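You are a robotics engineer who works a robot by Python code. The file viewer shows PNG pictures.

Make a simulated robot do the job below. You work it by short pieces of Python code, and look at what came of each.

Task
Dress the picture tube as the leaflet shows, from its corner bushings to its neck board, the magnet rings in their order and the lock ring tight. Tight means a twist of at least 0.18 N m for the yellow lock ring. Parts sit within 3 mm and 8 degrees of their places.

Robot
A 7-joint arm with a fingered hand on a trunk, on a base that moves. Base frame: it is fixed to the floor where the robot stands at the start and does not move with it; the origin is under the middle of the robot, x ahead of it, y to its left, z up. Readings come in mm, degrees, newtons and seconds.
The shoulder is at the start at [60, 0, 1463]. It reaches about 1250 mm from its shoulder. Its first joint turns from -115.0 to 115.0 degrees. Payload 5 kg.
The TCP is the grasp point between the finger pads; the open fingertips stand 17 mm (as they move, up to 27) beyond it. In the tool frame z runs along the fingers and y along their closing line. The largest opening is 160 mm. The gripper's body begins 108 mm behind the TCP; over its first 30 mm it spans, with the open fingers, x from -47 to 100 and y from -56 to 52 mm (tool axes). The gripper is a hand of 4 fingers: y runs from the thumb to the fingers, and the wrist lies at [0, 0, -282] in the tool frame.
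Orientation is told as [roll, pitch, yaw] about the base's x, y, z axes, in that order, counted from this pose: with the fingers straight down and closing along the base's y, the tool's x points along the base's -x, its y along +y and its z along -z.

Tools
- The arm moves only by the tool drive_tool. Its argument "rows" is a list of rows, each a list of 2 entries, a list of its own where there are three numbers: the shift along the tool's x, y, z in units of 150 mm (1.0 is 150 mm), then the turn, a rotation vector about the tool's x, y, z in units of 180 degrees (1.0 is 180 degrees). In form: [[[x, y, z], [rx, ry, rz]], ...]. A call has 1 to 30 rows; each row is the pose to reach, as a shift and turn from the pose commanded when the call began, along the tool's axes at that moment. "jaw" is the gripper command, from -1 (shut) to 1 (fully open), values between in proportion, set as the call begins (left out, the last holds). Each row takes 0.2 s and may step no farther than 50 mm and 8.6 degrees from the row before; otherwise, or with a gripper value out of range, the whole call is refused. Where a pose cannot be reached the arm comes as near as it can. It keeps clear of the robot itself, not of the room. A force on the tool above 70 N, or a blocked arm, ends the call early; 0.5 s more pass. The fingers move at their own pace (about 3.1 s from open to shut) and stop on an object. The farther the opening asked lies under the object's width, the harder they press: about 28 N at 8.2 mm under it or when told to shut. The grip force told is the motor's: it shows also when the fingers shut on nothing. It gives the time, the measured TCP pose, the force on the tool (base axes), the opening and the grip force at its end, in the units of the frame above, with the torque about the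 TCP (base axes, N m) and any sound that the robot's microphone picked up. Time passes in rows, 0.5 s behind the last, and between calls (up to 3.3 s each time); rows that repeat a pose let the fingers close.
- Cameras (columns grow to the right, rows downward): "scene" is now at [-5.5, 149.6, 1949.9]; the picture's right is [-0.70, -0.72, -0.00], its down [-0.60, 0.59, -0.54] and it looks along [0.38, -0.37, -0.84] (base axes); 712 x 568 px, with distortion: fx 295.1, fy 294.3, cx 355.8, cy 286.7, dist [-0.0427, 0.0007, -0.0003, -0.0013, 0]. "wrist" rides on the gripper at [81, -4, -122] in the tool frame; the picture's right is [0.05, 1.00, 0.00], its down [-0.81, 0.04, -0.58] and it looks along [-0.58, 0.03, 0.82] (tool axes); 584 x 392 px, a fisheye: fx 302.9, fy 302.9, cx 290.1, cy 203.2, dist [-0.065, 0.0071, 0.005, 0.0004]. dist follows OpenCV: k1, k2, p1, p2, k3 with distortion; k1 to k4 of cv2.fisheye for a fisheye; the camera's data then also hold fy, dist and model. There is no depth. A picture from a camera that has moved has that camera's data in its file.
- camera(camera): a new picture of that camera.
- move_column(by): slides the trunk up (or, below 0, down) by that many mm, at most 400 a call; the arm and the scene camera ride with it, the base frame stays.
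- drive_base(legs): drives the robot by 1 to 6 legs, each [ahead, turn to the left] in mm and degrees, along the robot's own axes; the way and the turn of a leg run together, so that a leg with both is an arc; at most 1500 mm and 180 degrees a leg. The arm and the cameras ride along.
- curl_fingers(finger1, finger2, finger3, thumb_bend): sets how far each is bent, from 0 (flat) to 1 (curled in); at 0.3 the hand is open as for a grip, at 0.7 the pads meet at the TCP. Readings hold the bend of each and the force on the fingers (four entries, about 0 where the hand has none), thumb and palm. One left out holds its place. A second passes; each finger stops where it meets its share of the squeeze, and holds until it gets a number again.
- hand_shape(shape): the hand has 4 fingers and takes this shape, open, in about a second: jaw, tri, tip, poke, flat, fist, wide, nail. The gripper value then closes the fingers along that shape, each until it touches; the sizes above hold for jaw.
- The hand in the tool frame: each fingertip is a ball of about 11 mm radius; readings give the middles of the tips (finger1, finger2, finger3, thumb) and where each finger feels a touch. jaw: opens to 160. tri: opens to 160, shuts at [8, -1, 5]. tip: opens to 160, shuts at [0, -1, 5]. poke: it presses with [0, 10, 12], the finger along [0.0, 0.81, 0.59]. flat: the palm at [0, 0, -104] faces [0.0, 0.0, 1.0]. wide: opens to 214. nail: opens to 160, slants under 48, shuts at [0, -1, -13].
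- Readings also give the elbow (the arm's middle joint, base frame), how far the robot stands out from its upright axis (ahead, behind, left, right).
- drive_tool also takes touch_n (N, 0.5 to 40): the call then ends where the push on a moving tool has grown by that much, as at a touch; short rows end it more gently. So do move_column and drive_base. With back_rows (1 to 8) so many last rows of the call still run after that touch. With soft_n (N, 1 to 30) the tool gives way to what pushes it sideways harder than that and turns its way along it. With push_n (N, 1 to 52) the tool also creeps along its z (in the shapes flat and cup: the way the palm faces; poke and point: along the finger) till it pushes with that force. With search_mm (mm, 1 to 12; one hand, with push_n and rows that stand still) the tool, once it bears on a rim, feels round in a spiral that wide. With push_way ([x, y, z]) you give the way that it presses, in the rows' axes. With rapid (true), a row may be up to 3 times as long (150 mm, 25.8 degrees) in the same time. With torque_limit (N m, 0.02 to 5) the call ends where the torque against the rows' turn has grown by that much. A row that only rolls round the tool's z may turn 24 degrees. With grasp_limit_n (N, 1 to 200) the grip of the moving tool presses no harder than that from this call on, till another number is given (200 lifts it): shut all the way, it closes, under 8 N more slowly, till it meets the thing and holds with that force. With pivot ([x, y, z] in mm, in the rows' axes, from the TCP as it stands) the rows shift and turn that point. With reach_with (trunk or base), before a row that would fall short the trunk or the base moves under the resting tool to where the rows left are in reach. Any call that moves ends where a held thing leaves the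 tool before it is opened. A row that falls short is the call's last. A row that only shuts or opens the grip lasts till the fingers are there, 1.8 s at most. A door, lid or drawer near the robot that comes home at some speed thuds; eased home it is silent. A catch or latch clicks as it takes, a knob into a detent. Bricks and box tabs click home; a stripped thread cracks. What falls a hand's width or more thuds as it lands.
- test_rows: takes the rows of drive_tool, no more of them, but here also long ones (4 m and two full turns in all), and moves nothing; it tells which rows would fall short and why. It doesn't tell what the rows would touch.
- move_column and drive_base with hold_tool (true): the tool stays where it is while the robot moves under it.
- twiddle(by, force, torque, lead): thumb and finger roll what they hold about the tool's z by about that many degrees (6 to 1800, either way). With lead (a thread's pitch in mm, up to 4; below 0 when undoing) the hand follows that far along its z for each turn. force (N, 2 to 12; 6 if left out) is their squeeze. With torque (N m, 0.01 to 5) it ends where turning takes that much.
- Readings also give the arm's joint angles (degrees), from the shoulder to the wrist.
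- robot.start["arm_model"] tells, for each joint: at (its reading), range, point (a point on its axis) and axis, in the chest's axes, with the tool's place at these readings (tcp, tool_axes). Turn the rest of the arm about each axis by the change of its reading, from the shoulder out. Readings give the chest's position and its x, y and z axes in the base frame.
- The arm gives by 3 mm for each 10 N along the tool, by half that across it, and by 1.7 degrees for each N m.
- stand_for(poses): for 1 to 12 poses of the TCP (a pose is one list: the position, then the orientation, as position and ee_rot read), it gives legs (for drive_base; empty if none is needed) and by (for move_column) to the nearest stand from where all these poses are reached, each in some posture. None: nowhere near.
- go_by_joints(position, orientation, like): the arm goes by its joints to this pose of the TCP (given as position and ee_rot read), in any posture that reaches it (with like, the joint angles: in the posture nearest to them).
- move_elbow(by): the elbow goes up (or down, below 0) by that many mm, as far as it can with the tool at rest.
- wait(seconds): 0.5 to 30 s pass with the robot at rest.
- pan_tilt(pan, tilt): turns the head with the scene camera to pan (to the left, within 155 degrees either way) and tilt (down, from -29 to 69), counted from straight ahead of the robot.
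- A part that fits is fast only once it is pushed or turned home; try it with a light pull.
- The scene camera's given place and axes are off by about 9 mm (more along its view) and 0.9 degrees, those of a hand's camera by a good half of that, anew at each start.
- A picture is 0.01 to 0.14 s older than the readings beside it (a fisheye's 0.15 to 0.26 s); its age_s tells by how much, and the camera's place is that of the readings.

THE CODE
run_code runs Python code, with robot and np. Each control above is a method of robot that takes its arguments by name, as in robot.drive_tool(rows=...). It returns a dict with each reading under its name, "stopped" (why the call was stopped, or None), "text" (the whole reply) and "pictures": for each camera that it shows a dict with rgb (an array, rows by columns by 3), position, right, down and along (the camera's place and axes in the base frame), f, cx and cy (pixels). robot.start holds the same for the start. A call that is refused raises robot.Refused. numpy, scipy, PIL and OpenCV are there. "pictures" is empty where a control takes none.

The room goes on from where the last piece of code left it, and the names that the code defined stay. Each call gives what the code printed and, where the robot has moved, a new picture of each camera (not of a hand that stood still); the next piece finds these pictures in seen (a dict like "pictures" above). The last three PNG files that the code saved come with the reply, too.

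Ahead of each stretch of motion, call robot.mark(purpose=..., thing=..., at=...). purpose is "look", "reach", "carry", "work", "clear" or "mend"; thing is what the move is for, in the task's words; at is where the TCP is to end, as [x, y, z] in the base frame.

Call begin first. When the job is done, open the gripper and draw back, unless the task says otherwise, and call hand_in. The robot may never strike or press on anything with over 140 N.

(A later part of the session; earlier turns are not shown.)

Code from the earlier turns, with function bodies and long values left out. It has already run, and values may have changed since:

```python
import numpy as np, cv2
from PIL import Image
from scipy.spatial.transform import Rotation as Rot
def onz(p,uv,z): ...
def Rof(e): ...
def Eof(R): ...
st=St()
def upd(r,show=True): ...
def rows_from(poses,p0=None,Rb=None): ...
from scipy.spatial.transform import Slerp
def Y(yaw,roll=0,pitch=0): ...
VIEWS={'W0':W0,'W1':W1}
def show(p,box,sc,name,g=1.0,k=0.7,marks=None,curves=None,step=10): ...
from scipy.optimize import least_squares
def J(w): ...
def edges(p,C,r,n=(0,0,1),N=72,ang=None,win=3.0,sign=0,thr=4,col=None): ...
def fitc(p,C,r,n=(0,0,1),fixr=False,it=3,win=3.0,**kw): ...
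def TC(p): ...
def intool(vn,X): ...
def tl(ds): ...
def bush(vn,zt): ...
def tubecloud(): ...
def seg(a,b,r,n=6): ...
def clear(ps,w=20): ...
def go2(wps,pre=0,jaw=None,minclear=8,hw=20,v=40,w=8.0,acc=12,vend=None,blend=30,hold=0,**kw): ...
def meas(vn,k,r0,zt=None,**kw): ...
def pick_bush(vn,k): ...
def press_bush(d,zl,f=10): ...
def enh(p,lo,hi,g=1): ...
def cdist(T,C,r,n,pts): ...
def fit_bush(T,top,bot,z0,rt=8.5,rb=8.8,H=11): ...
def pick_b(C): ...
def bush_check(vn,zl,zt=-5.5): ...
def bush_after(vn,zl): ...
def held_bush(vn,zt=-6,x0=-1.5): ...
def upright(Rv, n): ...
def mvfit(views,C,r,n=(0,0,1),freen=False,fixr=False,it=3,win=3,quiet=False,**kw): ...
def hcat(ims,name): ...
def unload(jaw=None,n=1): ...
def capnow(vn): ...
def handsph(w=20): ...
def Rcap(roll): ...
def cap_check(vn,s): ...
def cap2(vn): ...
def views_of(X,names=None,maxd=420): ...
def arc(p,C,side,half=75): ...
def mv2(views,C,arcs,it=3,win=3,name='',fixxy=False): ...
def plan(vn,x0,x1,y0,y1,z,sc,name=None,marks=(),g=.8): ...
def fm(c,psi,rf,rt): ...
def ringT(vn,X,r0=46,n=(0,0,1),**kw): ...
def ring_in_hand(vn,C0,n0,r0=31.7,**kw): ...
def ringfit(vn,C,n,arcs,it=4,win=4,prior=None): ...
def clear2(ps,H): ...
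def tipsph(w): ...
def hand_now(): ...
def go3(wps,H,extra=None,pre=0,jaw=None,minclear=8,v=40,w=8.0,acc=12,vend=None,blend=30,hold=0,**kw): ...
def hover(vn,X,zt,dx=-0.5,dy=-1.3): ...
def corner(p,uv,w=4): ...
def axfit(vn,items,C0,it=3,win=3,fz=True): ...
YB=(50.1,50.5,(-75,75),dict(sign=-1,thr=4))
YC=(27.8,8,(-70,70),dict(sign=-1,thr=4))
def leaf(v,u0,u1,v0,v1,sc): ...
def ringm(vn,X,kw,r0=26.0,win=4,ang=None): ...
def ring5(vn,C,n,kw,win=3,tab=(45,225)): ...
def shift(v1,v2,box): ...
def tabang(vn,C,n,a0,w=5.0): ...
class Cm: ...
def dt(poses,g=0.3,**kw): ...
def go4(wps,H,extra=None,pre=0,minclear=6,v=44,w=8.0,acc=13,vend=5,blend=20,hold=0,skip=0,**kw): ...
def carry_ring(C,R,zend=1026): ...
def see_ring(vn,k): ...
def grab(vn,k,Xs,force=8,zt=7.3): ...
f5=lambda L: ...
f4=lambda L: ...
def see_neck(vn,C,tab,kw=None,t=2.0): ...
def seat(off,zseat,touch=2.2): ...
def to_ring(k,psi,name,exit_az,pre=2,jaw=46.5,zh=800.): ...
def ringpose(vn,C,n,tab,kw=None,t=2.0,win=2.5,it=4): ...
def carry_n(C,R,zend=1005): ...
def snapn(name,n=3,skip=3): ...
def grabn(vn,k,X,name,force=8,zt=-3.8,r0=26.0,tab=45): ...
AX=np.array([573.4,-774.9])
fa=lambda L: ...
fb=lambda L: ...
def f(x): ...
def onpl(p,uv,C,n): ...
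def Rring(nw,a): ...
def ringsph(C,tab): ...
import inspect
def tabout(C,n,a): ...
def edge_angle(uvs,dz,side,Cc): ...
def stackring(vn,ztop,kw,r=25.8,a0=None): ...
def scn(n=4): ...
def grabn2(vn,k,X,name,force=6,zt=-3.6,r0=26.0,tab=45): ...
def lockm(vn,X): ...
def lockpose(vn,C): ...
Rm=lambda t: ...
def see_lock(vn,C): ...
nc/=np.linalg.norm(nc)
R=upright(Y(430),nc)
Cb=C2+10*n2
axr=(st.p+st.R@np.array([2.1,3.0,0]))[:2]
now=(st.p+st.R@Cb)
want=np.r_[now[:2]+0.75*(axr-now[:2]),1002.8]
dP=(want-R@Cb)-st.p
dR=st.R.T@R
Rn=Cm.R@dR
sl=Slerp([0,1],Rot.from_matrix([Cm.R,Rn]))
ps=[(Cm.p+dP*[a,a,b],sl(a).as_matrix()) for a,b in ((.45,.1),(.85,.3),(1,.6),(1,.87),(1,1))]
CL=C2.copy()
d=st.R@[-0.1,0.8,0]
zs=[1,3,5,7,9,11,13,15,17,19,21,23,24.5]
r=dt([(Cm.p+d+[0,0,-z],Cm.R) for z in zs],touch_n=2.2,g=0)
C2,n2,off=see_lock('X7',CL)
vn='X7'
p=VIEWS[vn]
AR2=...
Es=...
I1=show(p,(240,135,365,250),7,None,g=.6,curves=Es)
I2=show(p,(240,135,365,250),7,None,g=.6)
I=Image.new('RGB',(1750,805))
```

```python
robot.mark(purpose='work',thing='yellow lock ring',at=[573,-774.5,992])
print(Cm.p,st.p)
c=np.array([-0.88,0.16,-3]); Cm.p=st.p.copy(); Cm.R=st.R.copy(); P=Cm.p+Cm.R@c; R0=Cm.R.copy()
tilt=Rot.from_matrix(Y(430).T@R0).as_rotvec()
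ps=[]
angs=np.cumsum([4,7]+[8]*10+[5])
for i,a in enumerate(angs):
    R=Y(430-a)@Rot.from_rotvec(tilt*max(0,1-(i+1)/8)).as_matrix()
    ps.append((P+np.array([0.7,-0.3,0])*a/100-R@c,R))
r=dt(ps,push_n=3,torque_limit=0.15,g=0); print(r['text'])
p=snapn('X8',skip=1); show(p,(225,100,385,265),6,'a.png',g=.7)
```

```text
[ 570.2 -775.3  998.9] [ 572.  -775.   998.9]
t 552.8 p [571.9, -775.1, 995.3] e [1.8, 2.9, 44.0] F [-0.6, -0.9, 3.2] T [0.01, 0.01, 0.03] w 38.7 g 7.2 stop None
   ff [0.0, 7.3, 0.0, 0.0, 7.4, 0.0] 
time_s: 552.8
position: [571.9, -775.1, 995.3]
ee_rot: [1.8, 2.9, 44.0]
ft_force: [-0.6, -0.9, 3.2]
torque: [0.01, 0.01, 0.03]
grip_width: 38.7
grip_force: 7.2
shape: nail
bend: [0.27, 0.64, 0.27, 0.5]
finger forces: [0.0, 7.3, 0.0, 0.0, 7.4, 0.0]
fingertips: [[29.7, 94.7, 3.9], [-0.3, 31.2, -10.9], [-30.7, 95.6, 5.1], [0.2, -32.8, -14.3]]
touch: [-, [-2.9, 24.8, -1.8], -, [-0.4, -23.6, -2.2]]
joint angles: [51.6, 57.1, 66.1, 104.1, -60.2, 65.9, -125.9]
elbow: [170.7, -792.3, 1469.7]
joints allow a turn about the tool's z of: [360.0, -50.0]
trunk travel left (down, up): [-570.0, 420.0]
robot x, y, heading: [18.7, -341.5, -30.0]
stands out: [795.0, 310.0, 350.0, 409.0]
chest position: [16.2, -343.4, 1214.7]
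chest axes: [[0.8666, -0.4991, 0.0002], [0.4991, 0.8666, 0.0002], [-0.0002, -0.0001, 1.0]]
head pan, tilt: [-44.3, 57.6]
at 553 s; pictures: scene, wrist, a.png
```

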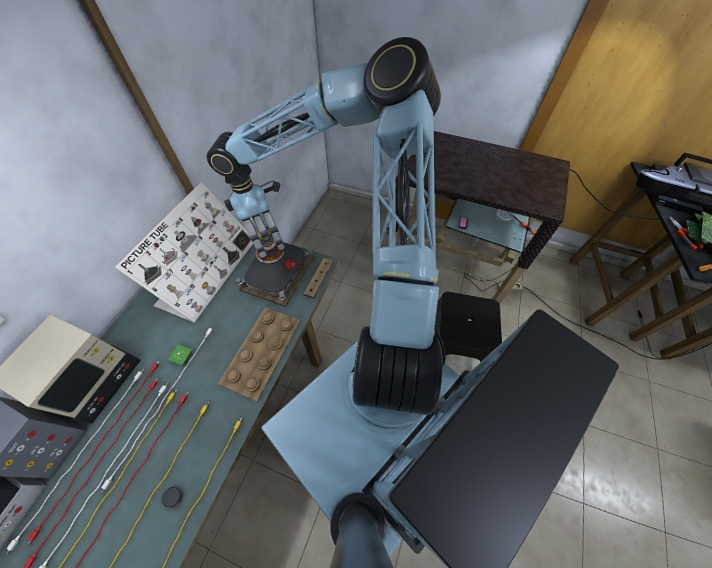

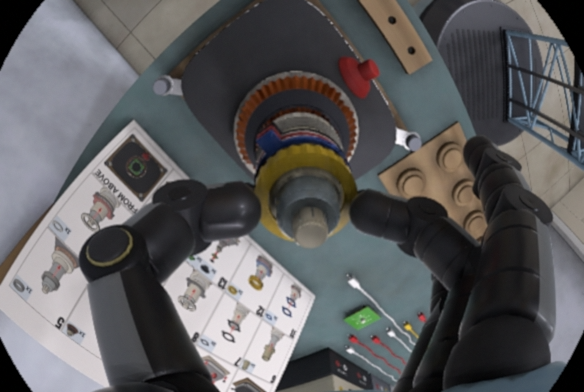

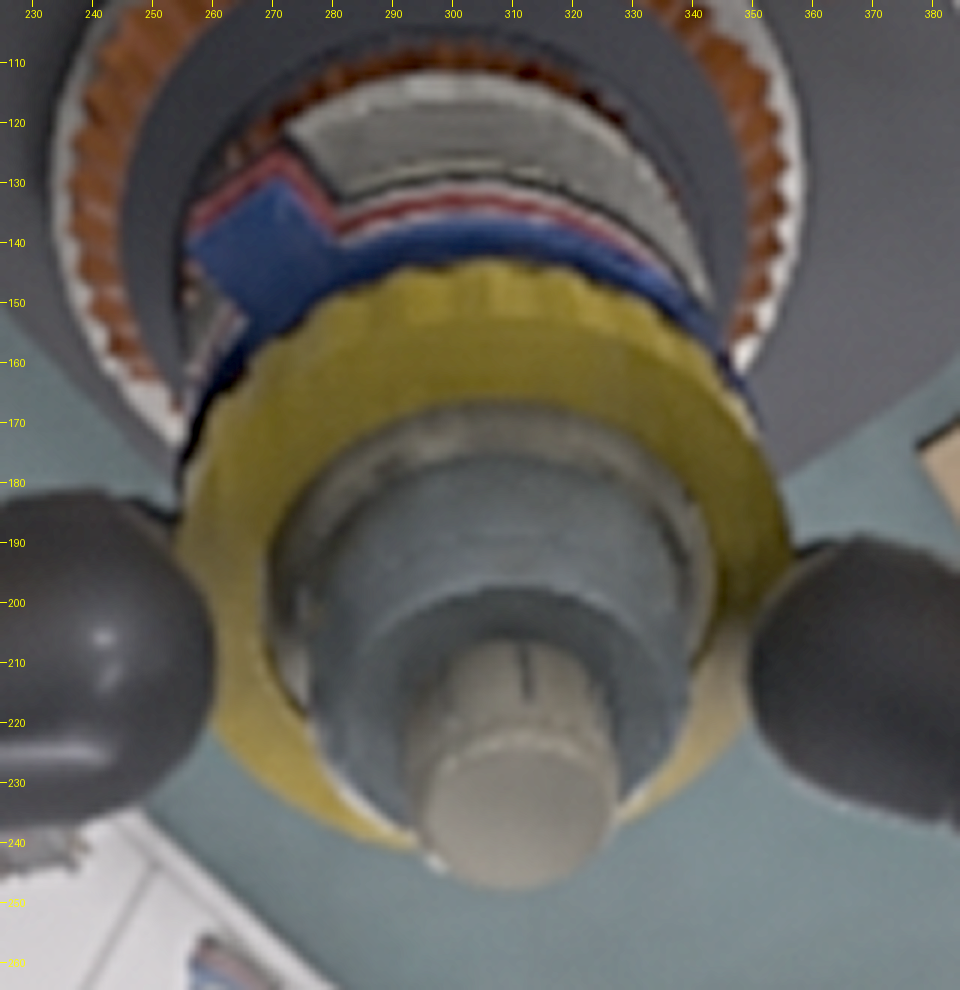

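```python
for q,R in ps: print(q.round(1),Eof(R))
print(tilt, r['stopped'], [k for k in r.keys()])
print(np.round(rows_from(ps,P-R0@c,R0)[-1],3))
print(robot.camera(camera='wrist')['text'][:600])
```

```text
[ 572.1 -775.   998.9] [0.  0.  4.7]
[ 572.2 -775.1  998.9] [0.  0.  6.5]
[ 572.3 -775.1  998.9] [0.  0.  7.3]
[ 572.3 -775.1  998.9] [0. 0. 8.]
[ 572.4 -775.1  998.9] [0.  0.  8.7]
[ 572.5 -775.2  998.9] [0.  0.  9.5]
[ 572.5 -775.2  998.9] [ 0.   0.  10.2]
[ 572.6 -775.2  998.9] [ 0.  0. 11.]
[ 572.5 -775.2  998.9] [0. 0. 3.]
[ 572.4 -775.2  998.9] [ 0.  0. -5.]
[ 572.4 -775.2  998.9] [  0.   0. -13.]
[ 572.3 -775.1  998.9] [  0.   0. -21.]
[ 572.3 -775.1  998.9] [  0.   0. -26.]
[-0.1 -0.   1.2] None ['stopped', 'text', 'time_s', 'position', 'ee_rot', 'ft_force', 'torque', 'grip_width', 'grip_force', 'shape', 'bend', 'finger forces', 'fingertips', 'touch', 'joint angles', 'elbow', "joints allow a turn about the tool's z of", 'trunk travel left (down, up)', 'robot x, y, heading', 'stands out', 'chest position', 'chest axes', 'head pan, tilt', 'pictures']
[[-0.  -0.  -0. ]
 [-0.  -0.   0.1]]
taken
at 553 s; pictures: none, as the robot has not moved
```

```python
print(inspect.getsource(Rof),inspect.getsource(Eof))
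R0=np.diag([-1.,1,-1])
upd(st.r); Cm.p=st.p.copy(); Cm.R=st.R.copy(); print(Eof(st.R),Eof(Y(404)))
VIEWS['X8']['tR']=st.R.copy()
vn='X8'; p=VIEWS[vn]; nt=st.R.T@[0,0,-1.]
Ca,_=axfit(vn,[YB,YC],[*(st.R.T@np.r_[AX-st.p[:2],942-st.p[2]])[:2],st.p[2]-942.3],fz=False); print(st.p+st.R@Ca, nt.round(3).tolist())
AR3=[(25.3,0,(118,150),dict(col=[-1,-.5,1.5],thr=5)),(25.3,0,(210,242),dict(col=[-1,-.5,1.5],thr=5)),(25.3,0,(-60,60),dict(thr=2)),(18.0,0,(-80,80),dict(col=[1,.5,-1.5],thr=4)),(25.8,10,(-50,50),dict(col=[-1,-1,1],thr=4))]
T,C3,n3,Es=ringfit(vn,Ca-nt*(Ca[2]+3),nt,AR3,win=2.5); print(st.p+st.R@C3, (Ca-nt*(Ca[2]-C3[2])).round(2).tolist())
show(p,(240,125,365,255),7,'a.png',g=.6,curves=Es)
```

```text
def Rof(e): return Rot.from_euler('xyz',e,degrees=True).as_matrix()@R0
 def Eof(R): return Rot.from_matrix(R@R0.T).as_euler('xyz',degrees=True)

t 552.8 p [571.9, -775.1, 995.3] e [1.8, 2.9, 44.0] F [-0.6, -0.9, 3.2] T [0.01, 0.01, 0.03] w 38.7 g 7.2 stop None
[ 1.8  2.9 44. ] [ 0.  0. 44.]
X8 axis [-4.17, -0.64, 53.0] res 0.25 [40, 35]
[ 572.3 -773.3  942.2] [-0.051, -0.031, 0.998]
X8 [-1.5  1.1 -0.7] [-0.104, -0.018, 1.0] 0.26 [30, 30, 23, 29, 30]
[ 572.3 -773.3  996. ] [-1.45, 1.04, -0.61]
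at 553 s; pictures: a.png
```

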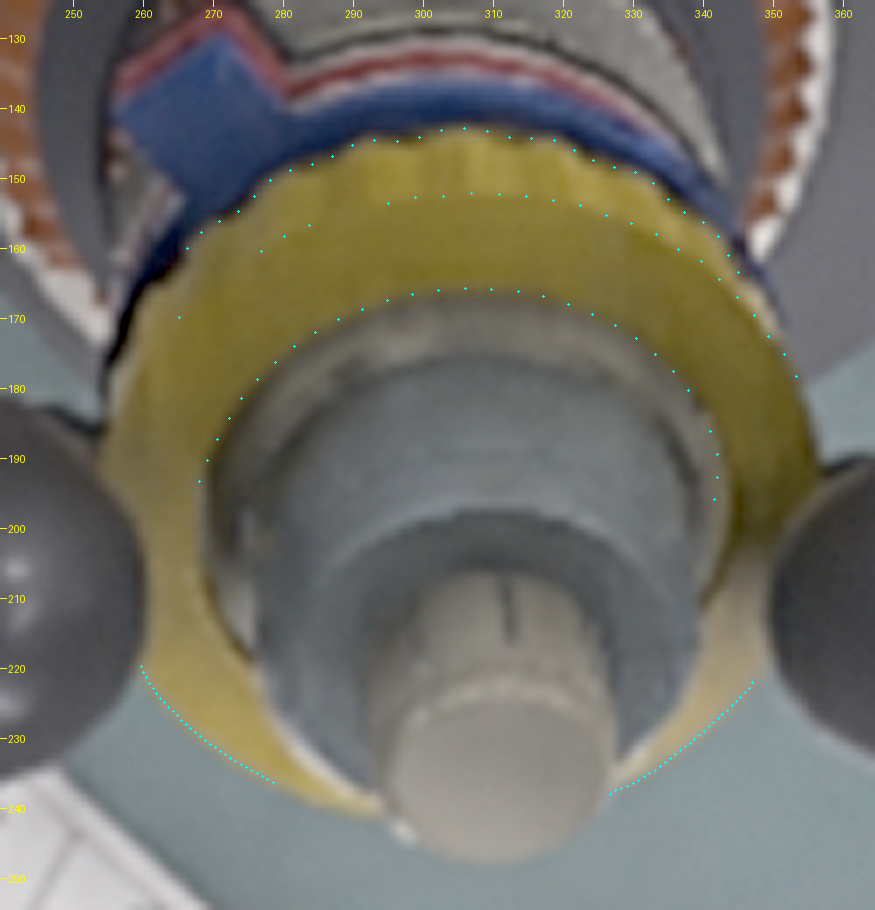

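```python
c=np.array([-1.1,0.8,-3]); Cm.p=st.p+[0,0,-0.3*3.2]; Cm.R=st.R.copy(); P=Cm.p+Cm.R@c
tilt=Rot.from_matrix(Y(404).T@Cm.R).as_rotvec(); print(tilt.round(3).tolist())
ps=[]
angs=np.cumsum([4,7]+[8]*13+[5])
for i,a in enumerate(angs):
    R=Y(404-a)@Rot.from_rotvec(tilt*max(0,1-(i+1)/8)).as_matrix()
    ps.append((P+np.array([0.8,-0.7,0])*a/120-R@c,R))
print(Eof(ps[0][1]),Eof(ps[-1][1]))
r=dt(ps,push_n=3,torque_limit=0.15,g=0); print(r['fingertips'],r['touch'])
p=snapn('X9',skip=1); show(p,(225,100,385,265),6,'a.png',g=.7)
```

```text
[-0.031, 0.051, 0.001]
[ 1.6  2.5 40. ] [  0.   0. -76.]
t 556.4 p [571.7, -773.5, 996.3] e [-0.1, 0.1, -76.1] F [-1.0, -3.8, 3.8] T [0.03, 0.0, 0.01] w 38.5 g 6.4 stop None
   ff [0.1, 8.4, 0.1, 0.1, 7.6, 0.1] 
[[29.7, 94.7, 3.9], [-1.1, 30.7, -11.8], [-30.7, 95.6, 5.1], [0.1, -32.4, -13.0]] [None, [-2.2, 24.4, -2.1], None, [3.3, -25.3, -1.5]]
at 556 s; pictures: scene, wrist, a.png
```

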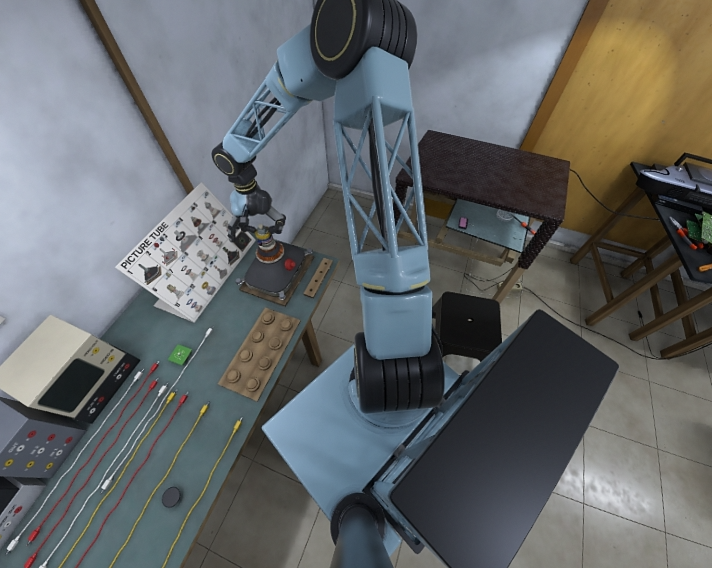

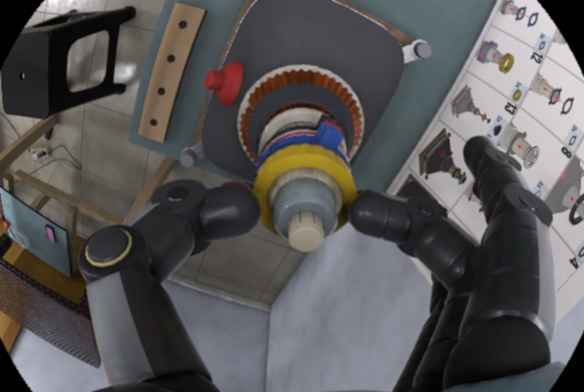

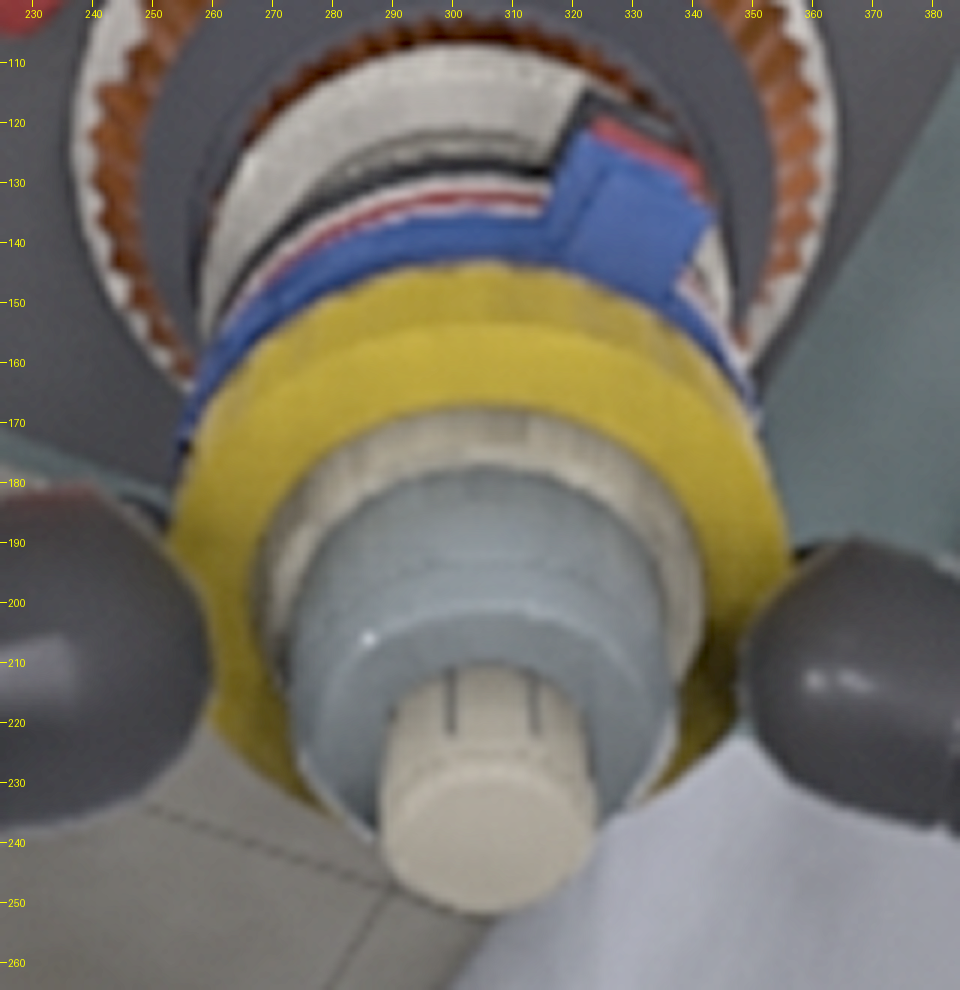

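```python
def lockh(vn,quiet=False):
    p=VIEWS[vn]; tp,tR=p['tp'],p['tR']; nt=tR.T@[0,0,-1.]; T=TC(p)
    Ca,_=axfit(vn,[YB,YC],[*(tR.T@np.r_[AX-tp[:2],942-tp[2]])[:2],tp[2]-942.3],fz=False)
    # height of ring's top inner edge and of the pin top along the axis
    out={}
    for nm,z0,r_,ang,kw in (('ringtop',997,18.0,(-50,50),dict(col=[1,.5,-1.5],thr=4)),('ringbot',987,25.8,(-35,35),dict(col=[-1,-1,1],thr=4)),('pin',1022.3,7.9,(140,220),dict(thr=3))):
        z=z0
        for it in range(3):
            E=edges(T,Ca-nt*(z-942.3),r_,nt,ang=ang,N=40,win=5 if it==0 else 2,**kw)
            if len(E)<5: z=np.nan; break
            z=least_squares(lambda x:cdist(T,Ca-nt*(x[0]-942.3),r_,nt,E),[z],loss='cauchy',f_scale=.5).x[0]
        out[nm]=round(float(z),1)
    print(vn,out,'axis at grip',(Ca-nt*(Ca[2]+3)).round(2).tolist(),'readings',(tp+tR@Ca).round(1)); return out
for v in ('X7','X8','X9'): lockh(v)
c=np.array([-0.2,0.6,-3]); Cm.p=st.p+[-0.2,-0.8,-0.3*3.5]; Cm.R=Y(284); P=Cm.p+Cm.R@c
Cm.p=st.p+[0.15,0.55,-0.3*3.8]; Cm.R=st.R.copy()
angs=np.cumsum([4,7]+[8.3]*19+[5])
ps=[(P-Y(284-a)@c,Y(284-a)) for a in angs]; print(Eof(ps[-1][1]),clear2(ps,hand_now()[20:]))
print(robot.test_rows(rows=rows_from(ps[2::3]+[ps[-1]]))['text'])
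```

```text
X7 axis [-3.98, -1.63, 56.6] res 0.19 [40, 40]
X7 {'ringtop': 1003.3, 'ringbot': 993.1, 'pin': 1022.2} axis at grip [-0.76, 0.03, -2.89] readings [ 572.4 -774.2  942.1]
X8 axis [-4.17, -0.64, 53.0] res 0.25 [40, 35]
X8 {'ringtop': 995.1, 'ringbot': 986.7, 'pin': 1022.2} axis at grip [-1.33, 1.12, -2.9] readings [ 572.3 -773.3  942.2]
X9 axis [-1.23, 0.79, 54.0] res 0.2 [40, 39]
X9 {'ringtop': 996.7, 'ringbot': 988.3, 'pin': nan} axis at grip [-1.13, 0.69, -3.0] readings [ 572.7 -774.4  942.3]
[  0.    0.  110.3] (np.float64(12.1), 13, [0.0, -41.0, -17.0, 13.0])
every row is in reach
fingertips at the last pose, as now bent (base frame): [[495.0, -836.0, 990.0], [545.0, -785.0, 1006.0], [474.0, -779.0, 989.0], [605.0, -762.0, 1007.0]]
at 556 s; pictures: scene, wrist
```

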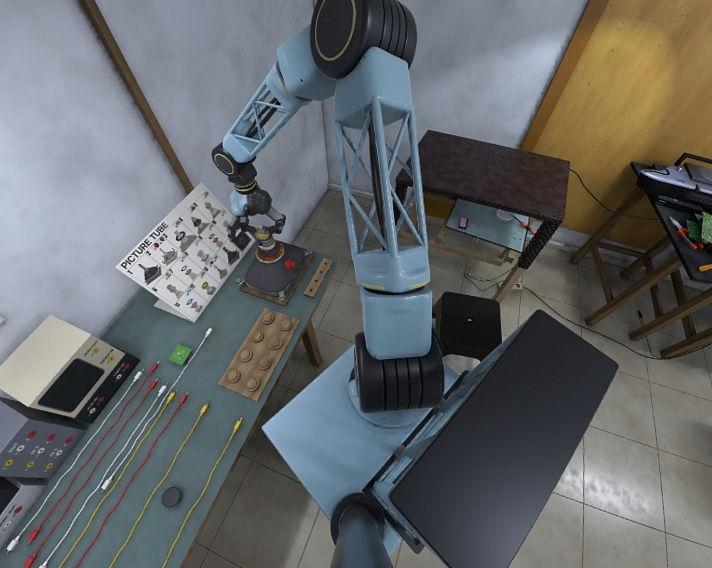

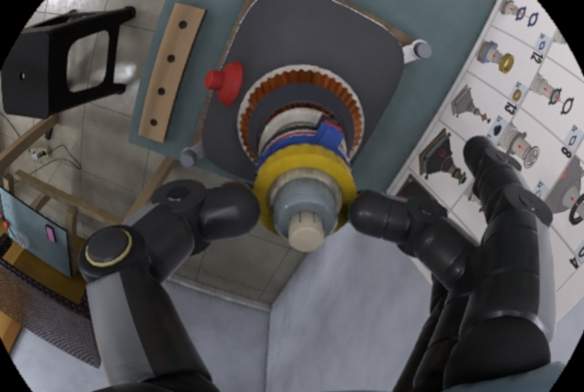

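```python
c=np.array([-0.8,0.5,-3]); P=np.r_[st.p[:2]+(st.R@c)[:2]+[0,-0.2],Cm.p[2]+3]; print(P,Cm.p)
ps=[(P-Y(284-a)@c,Y(284-a)) for a in angs]
r=dt(ps,push_n=3,torque_limit=0.15,g=0); print(r['fingertips'],r['touch'],r['joint angles'])
p=snapn('X10',skip=1); lockh('X10'); show(p,(225,100,385,265),6,'a.png',g=.7)
```

```text
[ 572.4 -774.4  998.2] [ 571.9 -773.   995.2]
t 561.2 p [573.9, -774.6, 992.9] e [-0.1, 0.3, 110.4] F [-3.3, -0.2, 3.0] T [-0.01, 0.15, 0.05] w 39.1 g 7.0 stop None
   ff [0.1, 10.5, 0.0, 0.0, 6.3, 0.1] 
[[29.7, 94.7, 3.9], [-1.1, 30.7, -11.8], [-30.7, 95.6, 5.1], [0.1, -32.4, -13.0]] [None, [-2.8, 25.2, -1.9], None, [3.2, -24.5, -2.3]] [4.3, 34.4, -5.3, 106.0, 4.5, 39.6, 117.5]
X10 axis [-1.27, 0.04, 50.6] res 0.22 [40, 33]
X10 {'ringtop': 994.5, 'ringbot': 985.9, 'pin': 1022.6} axis at grip [-0.99, -0.06, -3.0] readings [ 573.6 -773.6  942.3]
at 561 s; pictures: scene, wrist, a.png
```

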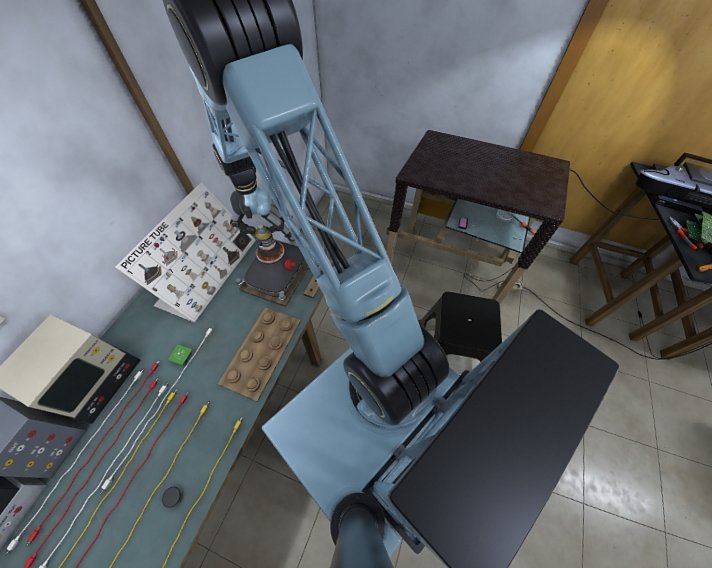

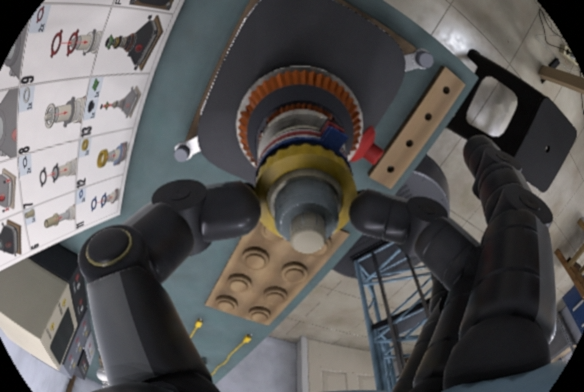

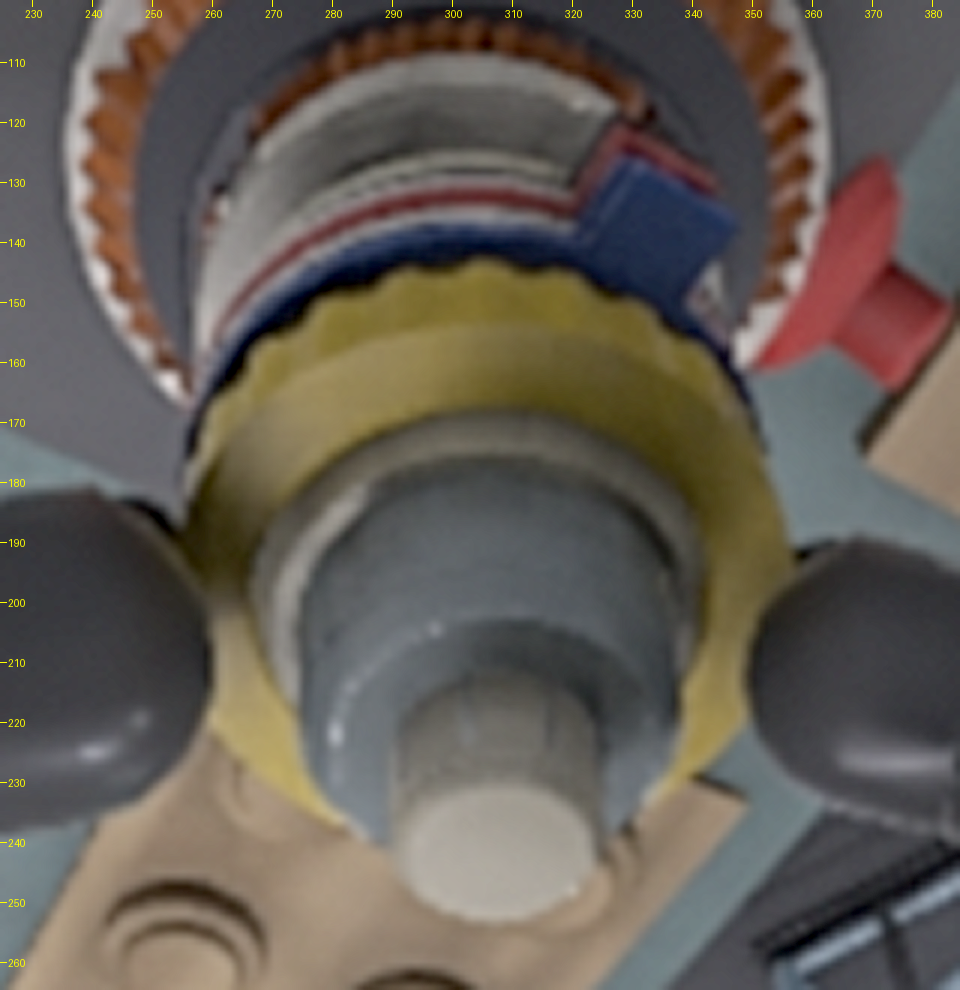

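```python
robot.mark(purpose='work',thing='yellow lock ring',at=[573,-774.5,993])
Cm.p=st.p+[0.5,0,-0.9]; Cm.R=Y(110.3)
c=np.array([-0.7,-0.3,-3]); z0=st.p[2]
P0=Cm.p.copy(); PE=np.r_[np.array([572.5,-774.0])-(Y(430)@c)[:2],z0+2.2]
angs=np.cumsum([8,16]+[23]*12+[13,6.7]); print(angs[-1])
ps=[(P0+[0,0,1.2],Cm.R),(P0+[0,0,3.5],Cm.R)]
for i,a in enumerate(angs):
    f=a/angs[-1]; ps.append((np.r_[P0[:2]+(PE-P0)[:2]*f,z0+5.0],Y(110.3+a)))
try:
    r=dt(ps,jaw=J(46.5),g=0)
except robot.Refused as ex:
    print(ex)
print(st.r['fingertips'],st.r['joint angles'])
p=snapn('X11',skip=1); lockh('X11'); show(p,(225,100,385,265),6,'a.png',g=.7)
```

```text
319.7
t 565.4 p [571.1, -775.5, 999.6] e [-0.4, 0.2, 70.5] F [0.1, -0.6, 0.7] T [0.02, -0.01, 0.0] w 47.1 g 0.0 stop None
   ff [0.1, 0.0, 0.0, 0.0, 0.0, 0.0] 
[[30.2, 123.5, -15.6], [0.0, 33.8, -11.0], [-30.5, 125.3, -14.4], [0.0, -35.9, -14.4]] [53.5, 55.4, 65.9, 106.1, -59.4, 61.2, -153.3]
X11 axis [-2.09, -0.01, 57.3] res 0.19 [40, 40]
X11 {'ringtop': 994.1, 'ringbot': 985.6, 'pin': 1022.8} axis at grip [-1.87, -0.43, -3.0] readings [ 572.1 -773.9  942.3]
at 565 s; pictures: scene, wrist, a.png
```

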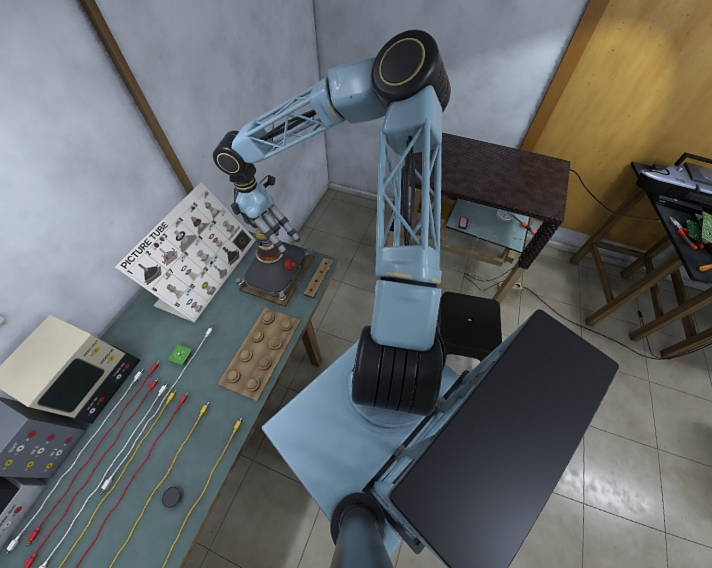

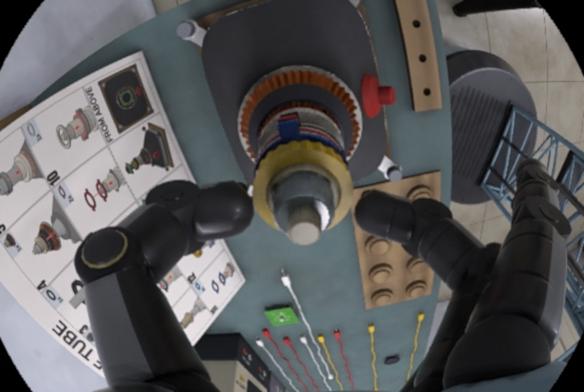

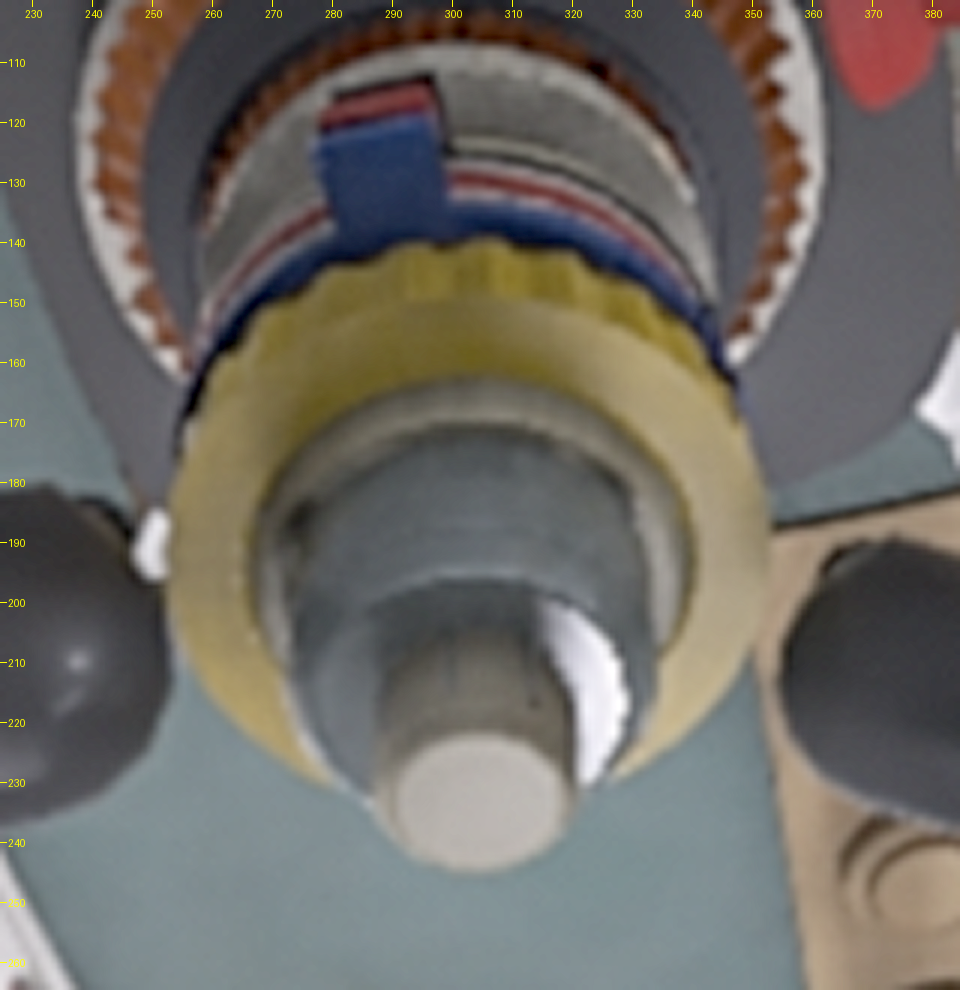

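```python
ARF=[(25.3,0,(70,150),dict(col=[-1,-.5,1.5],thr=5)),(25.3,0,(210,290),dict(col=[-1,-.5,1.5],thr=5)),(25.3,0,(-50,50),dict(thr=2)),(18.2,0,(-90,90),dict(col=[1,.5,-1.5],thr=4))]
Cx,Es=axfit('X11',ARF,np.array([-1.8,-0.4,3.5]),it=4,win=3); print(st.p+st.R@Cx)
D=float(np.clip(Cx[2],2.5,5))+3.3
d=np.array([-0.9,0,0])
r=dt([(Cm.p+Cm.R@(d*f+[0,0,z]),Cm.R) for f,z in ((.7,D*.45),(1,D*.85),(1,D))],g=0)
p=snapn('X12',skip=1); Cx,Es=axfit('X12',ARF,np.array([-0.8,-0.4,-3]),it=4,win=3); lockh('X12')
show(p,(225,100,385,265),6,'a.png',g=.7,curves=Es)
```

```text
X11 axis [-0.87, -0.22, 2.57] res 0.19 [25, 40, 31, 40]
[ 571.6 -774.8  997. ]
t 566.3 p [572.9, -774.7, 994.8] e [-0.3, 0.2, 70.1] F [0.2, 0.5, -1.2] T [-0.01, 0.01, 0.01] w 47.1 g 0.0 stop None
   ff [0.0, 0.0, 0.1, 0.0, 0.0, 0.1] 
X12 axis [-0.32, -0.21, -2.98] res 0.29 [25, 38, 29, 40]
X12 axis [-1.64, -0.06, 52.5] res 0.17 [40, 39]
X12 {'ringtop': 994.8, 'ringbot': 986.0, 'pin': 1023.5} axis at grip [-1.45, -0.36, -3.0] readings [ 573.7 -773.4  942.3]
at 566 s; pictures: scene, wrist, a.png
```

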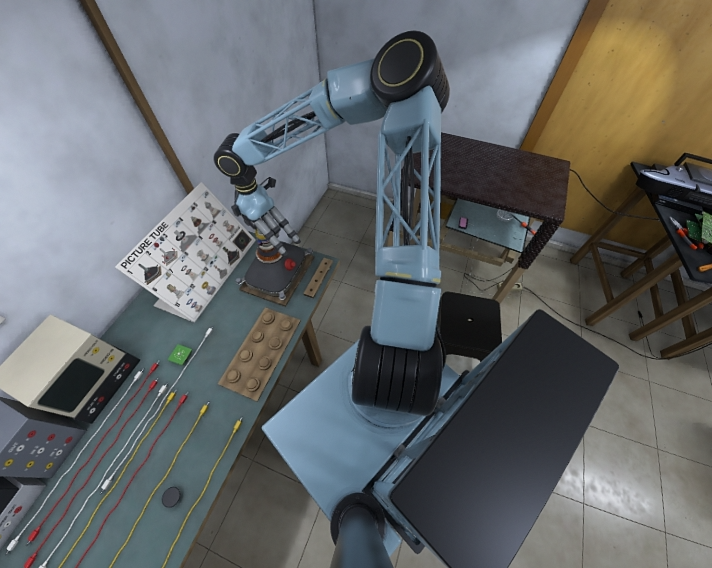

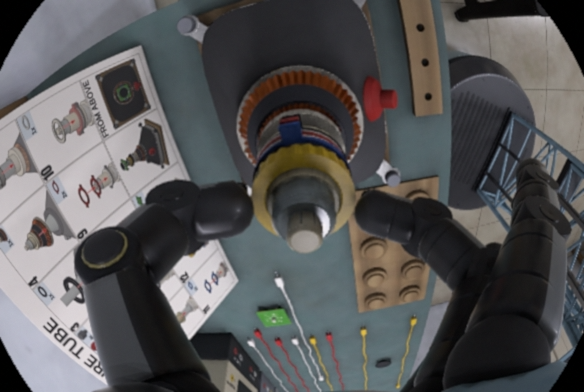

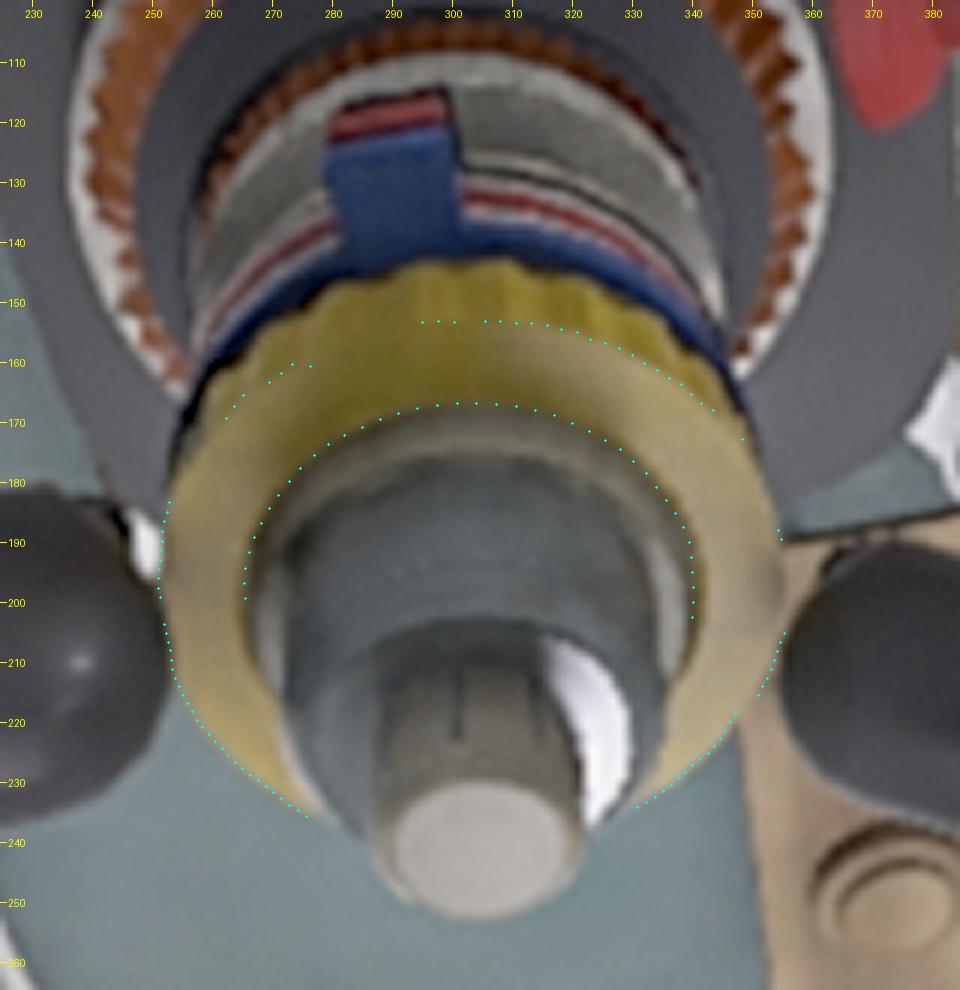

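```python
c=np.array([-0.5,-0.1,-3]); P=Cm.p+Cm.R@c; P[:2]=0.5*(P[:2]+(st.p+st.R@c)[:2]); print(Cm.p,st.p,P)
angs=np.cumsum([4,8]+[11]*24)
ps=[(Cm.p+[0,0,-.5],Cm.R)]*3+[(P+[0,-0.3*min(1,a/100),-.5]-Y(430-a)@c,Y(430-a)) for a in angs]
r=dt(ps,jaw=-1,grasp_limit_n=7,push_n=3,torque_limit=0.12,g=0); print(r['fingertips'],r['touch'],r['joint angles'])
p=snapn('X13',skip=1); lockh('X13'); show(p,(225,100,385,265),6,'a.png',g=.7)
```

```text
[ 572.3 -773.7  992. ] [ 572.9 -774.7  994.8] [ 572.9 -773.8  995. ]
t 573.2 p [572.9, -774.1, 993.0] e [0.3, 0.5, 153.9] F [-0.7, 1.5, -0.4] T [-0.06, 0.0, 0.04] w 40.6 g 6.8 stop None
   ff [0.0, 7.1, 0.1, 0.0, 7.7, 0.0] 
[[30.1, 93.9, 3.1], [-0.4, 30.9, -12.3], [-30.8, 93.8, 4.5], [0.0, -34.5, -14.2]] [None, [-1.9, 24.7, -1.9], None, [2.0, -26.2, -1.7]] [7.2, 34.3, -1.5, 106.3, 0.9, 39.0, 77.0]
X13 axis [-1.48, -0.25, 50.7] res 0.19 [40, 40]
X13 {'ringtop': 993.8, 'ringbot': 985.6, 'pin': 1040.5} axis at grip [-1.01, 0.03, -3.0] readings [ 572.  -773.7  942.3]
at 573 s; pictures: scene, wrist, a.png
```

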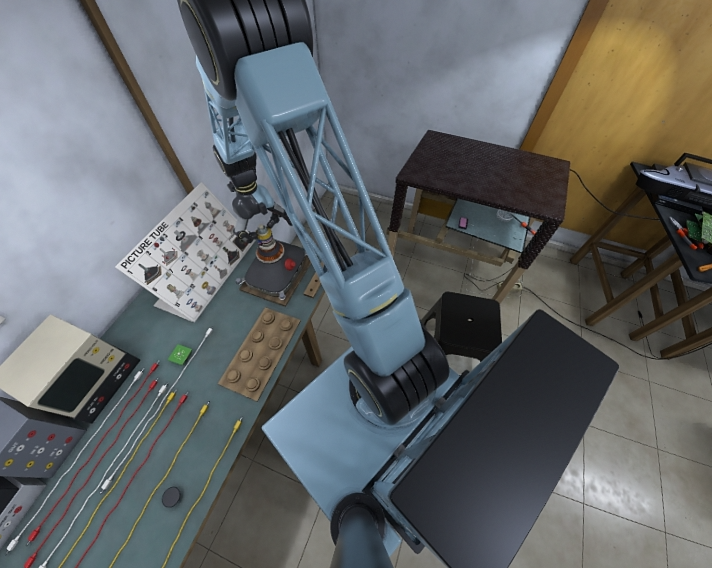

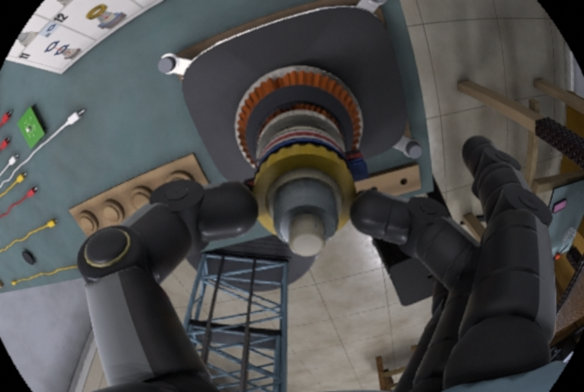

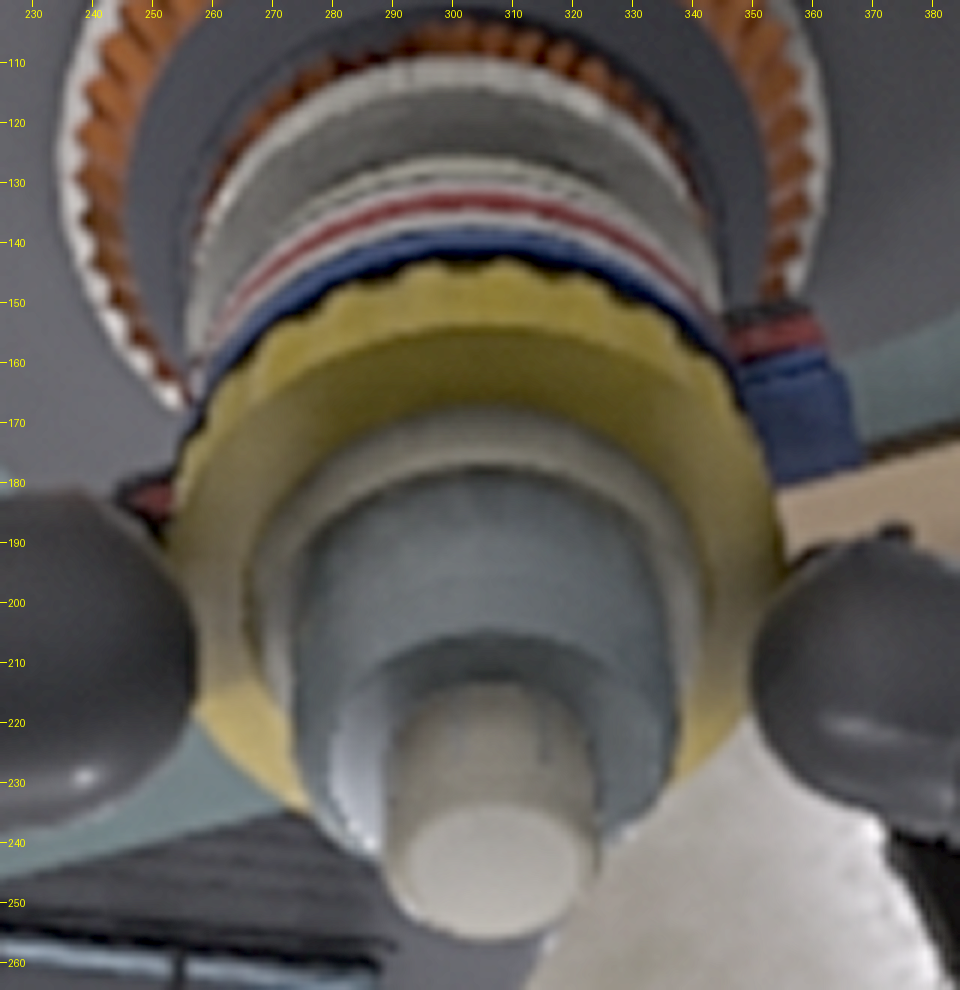

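```python
PIN0={'X5':(310.5,196),'X6':(307.5,215),'X7':(306.5,230),'X8':(311,235.5),'X9':(306,240),'X10':(307,242.5),'X11':(304,233),'X12':(304.5,241),'X13':(306,244)}
def relh(vn,uv,out=True):
    p=VIEWS[vn]; tp,tR=p['tp'],p['tR']; nt=tR.T@[0,0,-1.]; T=TC(p)
    Ca=np.array([*(tR.T@np.r_[AX-tp[:2],942-tp[2]])[:2],tp[2]-942.3])
    with contextlib.redirect_stdout(io.StringIO()): Ca,Es=axfit(vn,[YB,YC],Ca,fz=False)
    Cp=onz(T,np.array(uv,float),Ca[2]-81.7)
    a=fitc(T,Cp,6.3,n=nt,fixr=True,win=2,ang=(-75,75),sign=-1,thr=2); Ep=a[3]
    f=lambda x:np.r_[np.concatenate([cdist(T,x+dz*nt,r,nt,E) for (r,dz,_,_),E in zip([YB,YC],Es)]),cdist(T,x-81.7*nt,6.3,nt,Ep)]
    so=least_squares(f,Ca,loss='cauchy',f_scale=.5); Ca=so.x
    E=edges(T,Ca-nt*(Ca[2]+2),18.1,nt,ang=(-50,50),N=40,win=7,col=[1,.5,-1.5],thr=4)
    z=least_squares(lambda x:cdist(T,Ca-nt*(x[0]-942.3),18.1,nt,E),[996.],loss='cauchy',f_scale=.5).x[0]
    print(vn,'TCP z by picture',round(942.3+Ca[2],1),'reading',tp[2],'axis',(Ca-nt*(Ca[2]+3)).round(2).tolist(),'ring top',round(z,1),np.median(abs(so.fun)).round(2)); return Ca,Ep
import contextlib,io
for v,uv in PIN0.items(): Ca,Ep=relh(v,uv)
show(VIEWS['X13'],(270,200,340,265),10,'a.png',g=.7,curves=[Ep])
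```

```text
X5 TCP z by picture 1021.2 reading 1021.8 axis [2.38, 2.97, -2.98] ring top 959.3 0.13
X6 TCP z by picture 1009.1 reading 1010.7 axis [-0.25, 1.21, -2.87] ring top 1013.0 0.16
X7 TCP z by picture 997.8 reading 998.9 axis [-0.62, 0.06, -2.89] ring top 1002.6 0.2
X8 TCP z by picture 997.5 reading 995.3 axis [-1.75, 1.56, -2.9] ring top 996.4 0.21
X9 TCP z by picture 994.9 reading 996.3 axis [-0.91, 0.41, -3.0] ring top 996.0 0.19
X10 TCP z by picture 992.1 reading 992.9 axis [-0.58, 0.72, -3.0] ring top 994.4 0.29
X11 TCP z by picture 998.4 reading 999.6 axis [-1.64, -0.2, -3.0] ring top 993.8 0.2
X12 TCP z by picture 992.6 reading 994.8 axis [-1.03, -0.27, -3.0] ring top 993.6 0.14
X13 TCP z by picture 989.5 reading 993.0 axis [-0.34, 0.21, -3.0] ring top 991.9 0.16
at 573 s; pictures: a.png
```

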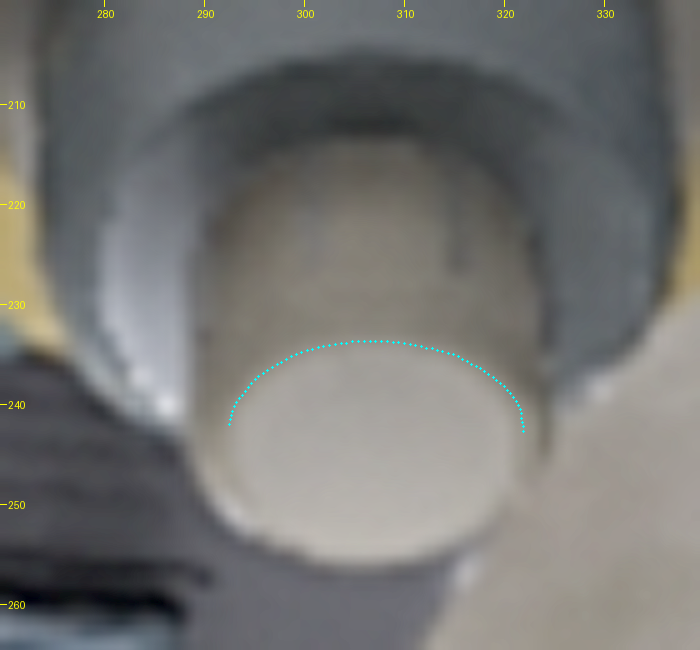

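```python
c=np.array([-0.4,0.1,-3]); Cm.p=st.p+[0.1,-0.2,0.1]; Cm.R=st.R.copy(); P=Cm.p+Cm.R@c
angs=np.cumsum([4]+[7]*12)
ps=[(P+[0,0,-0.4-a*3/360]-Y(154-a)@c,Y(154-a)) for a in angs]
t=robot.test_rows(rows=rows_from(ps))['text']; print(t); assert 'every row is in reach' in t
r=dt(ps,grasp_limit_n=11,torque_limit=0.2,g=0); print(r['fingertips'],r['touch'],r['joint angles'],r['text'].split('joints allow')[1][:50])
p=snapn('X14',skip=1); relh('X14',(306,245)); show(p,(225,100,385,265),6,'a.png',g=.7)
```

```text
every row is in reach
fingertips at the last pose, as now bent (base frame): [[475.0, -765.0, 987.0], [544.0, -763.0, 1003.0], [499.0, -710.0, 986.0], [604.0, -789.0, 1005.0]]
t 576.2 p [572.6, -774.1, 992.8] e [0.6, -0.1, 66.1] F [2.1, 2.4, 1.7] T [0.04, 0.07, 0.05] w 39.4 g 11.0 stop None
   ff [0.0, 11.0, 0.0, 0.0, 10.0, 0.0] 
[[30.1, 93.9, 3.1], [-0.3, 30.5, -11.5], [-30.8, 93.8, 4.5], [0.5, -34.7, -13.3]] [None, [-2.2, 24.8, -1.4], None, [1.3, -24.6, -1.3]] [-9.3, 36.9, -23.4, 105.4, 20.6, 42.5, 148.5]  a turn about the tool's z of: [60.0, -360.0]
trun
X14 TCP z by picture 990.8 reading 992.8 axis [-1.24, 0.57, -3.0] ring top 991.5 0.12
at 576 s; pictures: scene, wrist, a.png
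```

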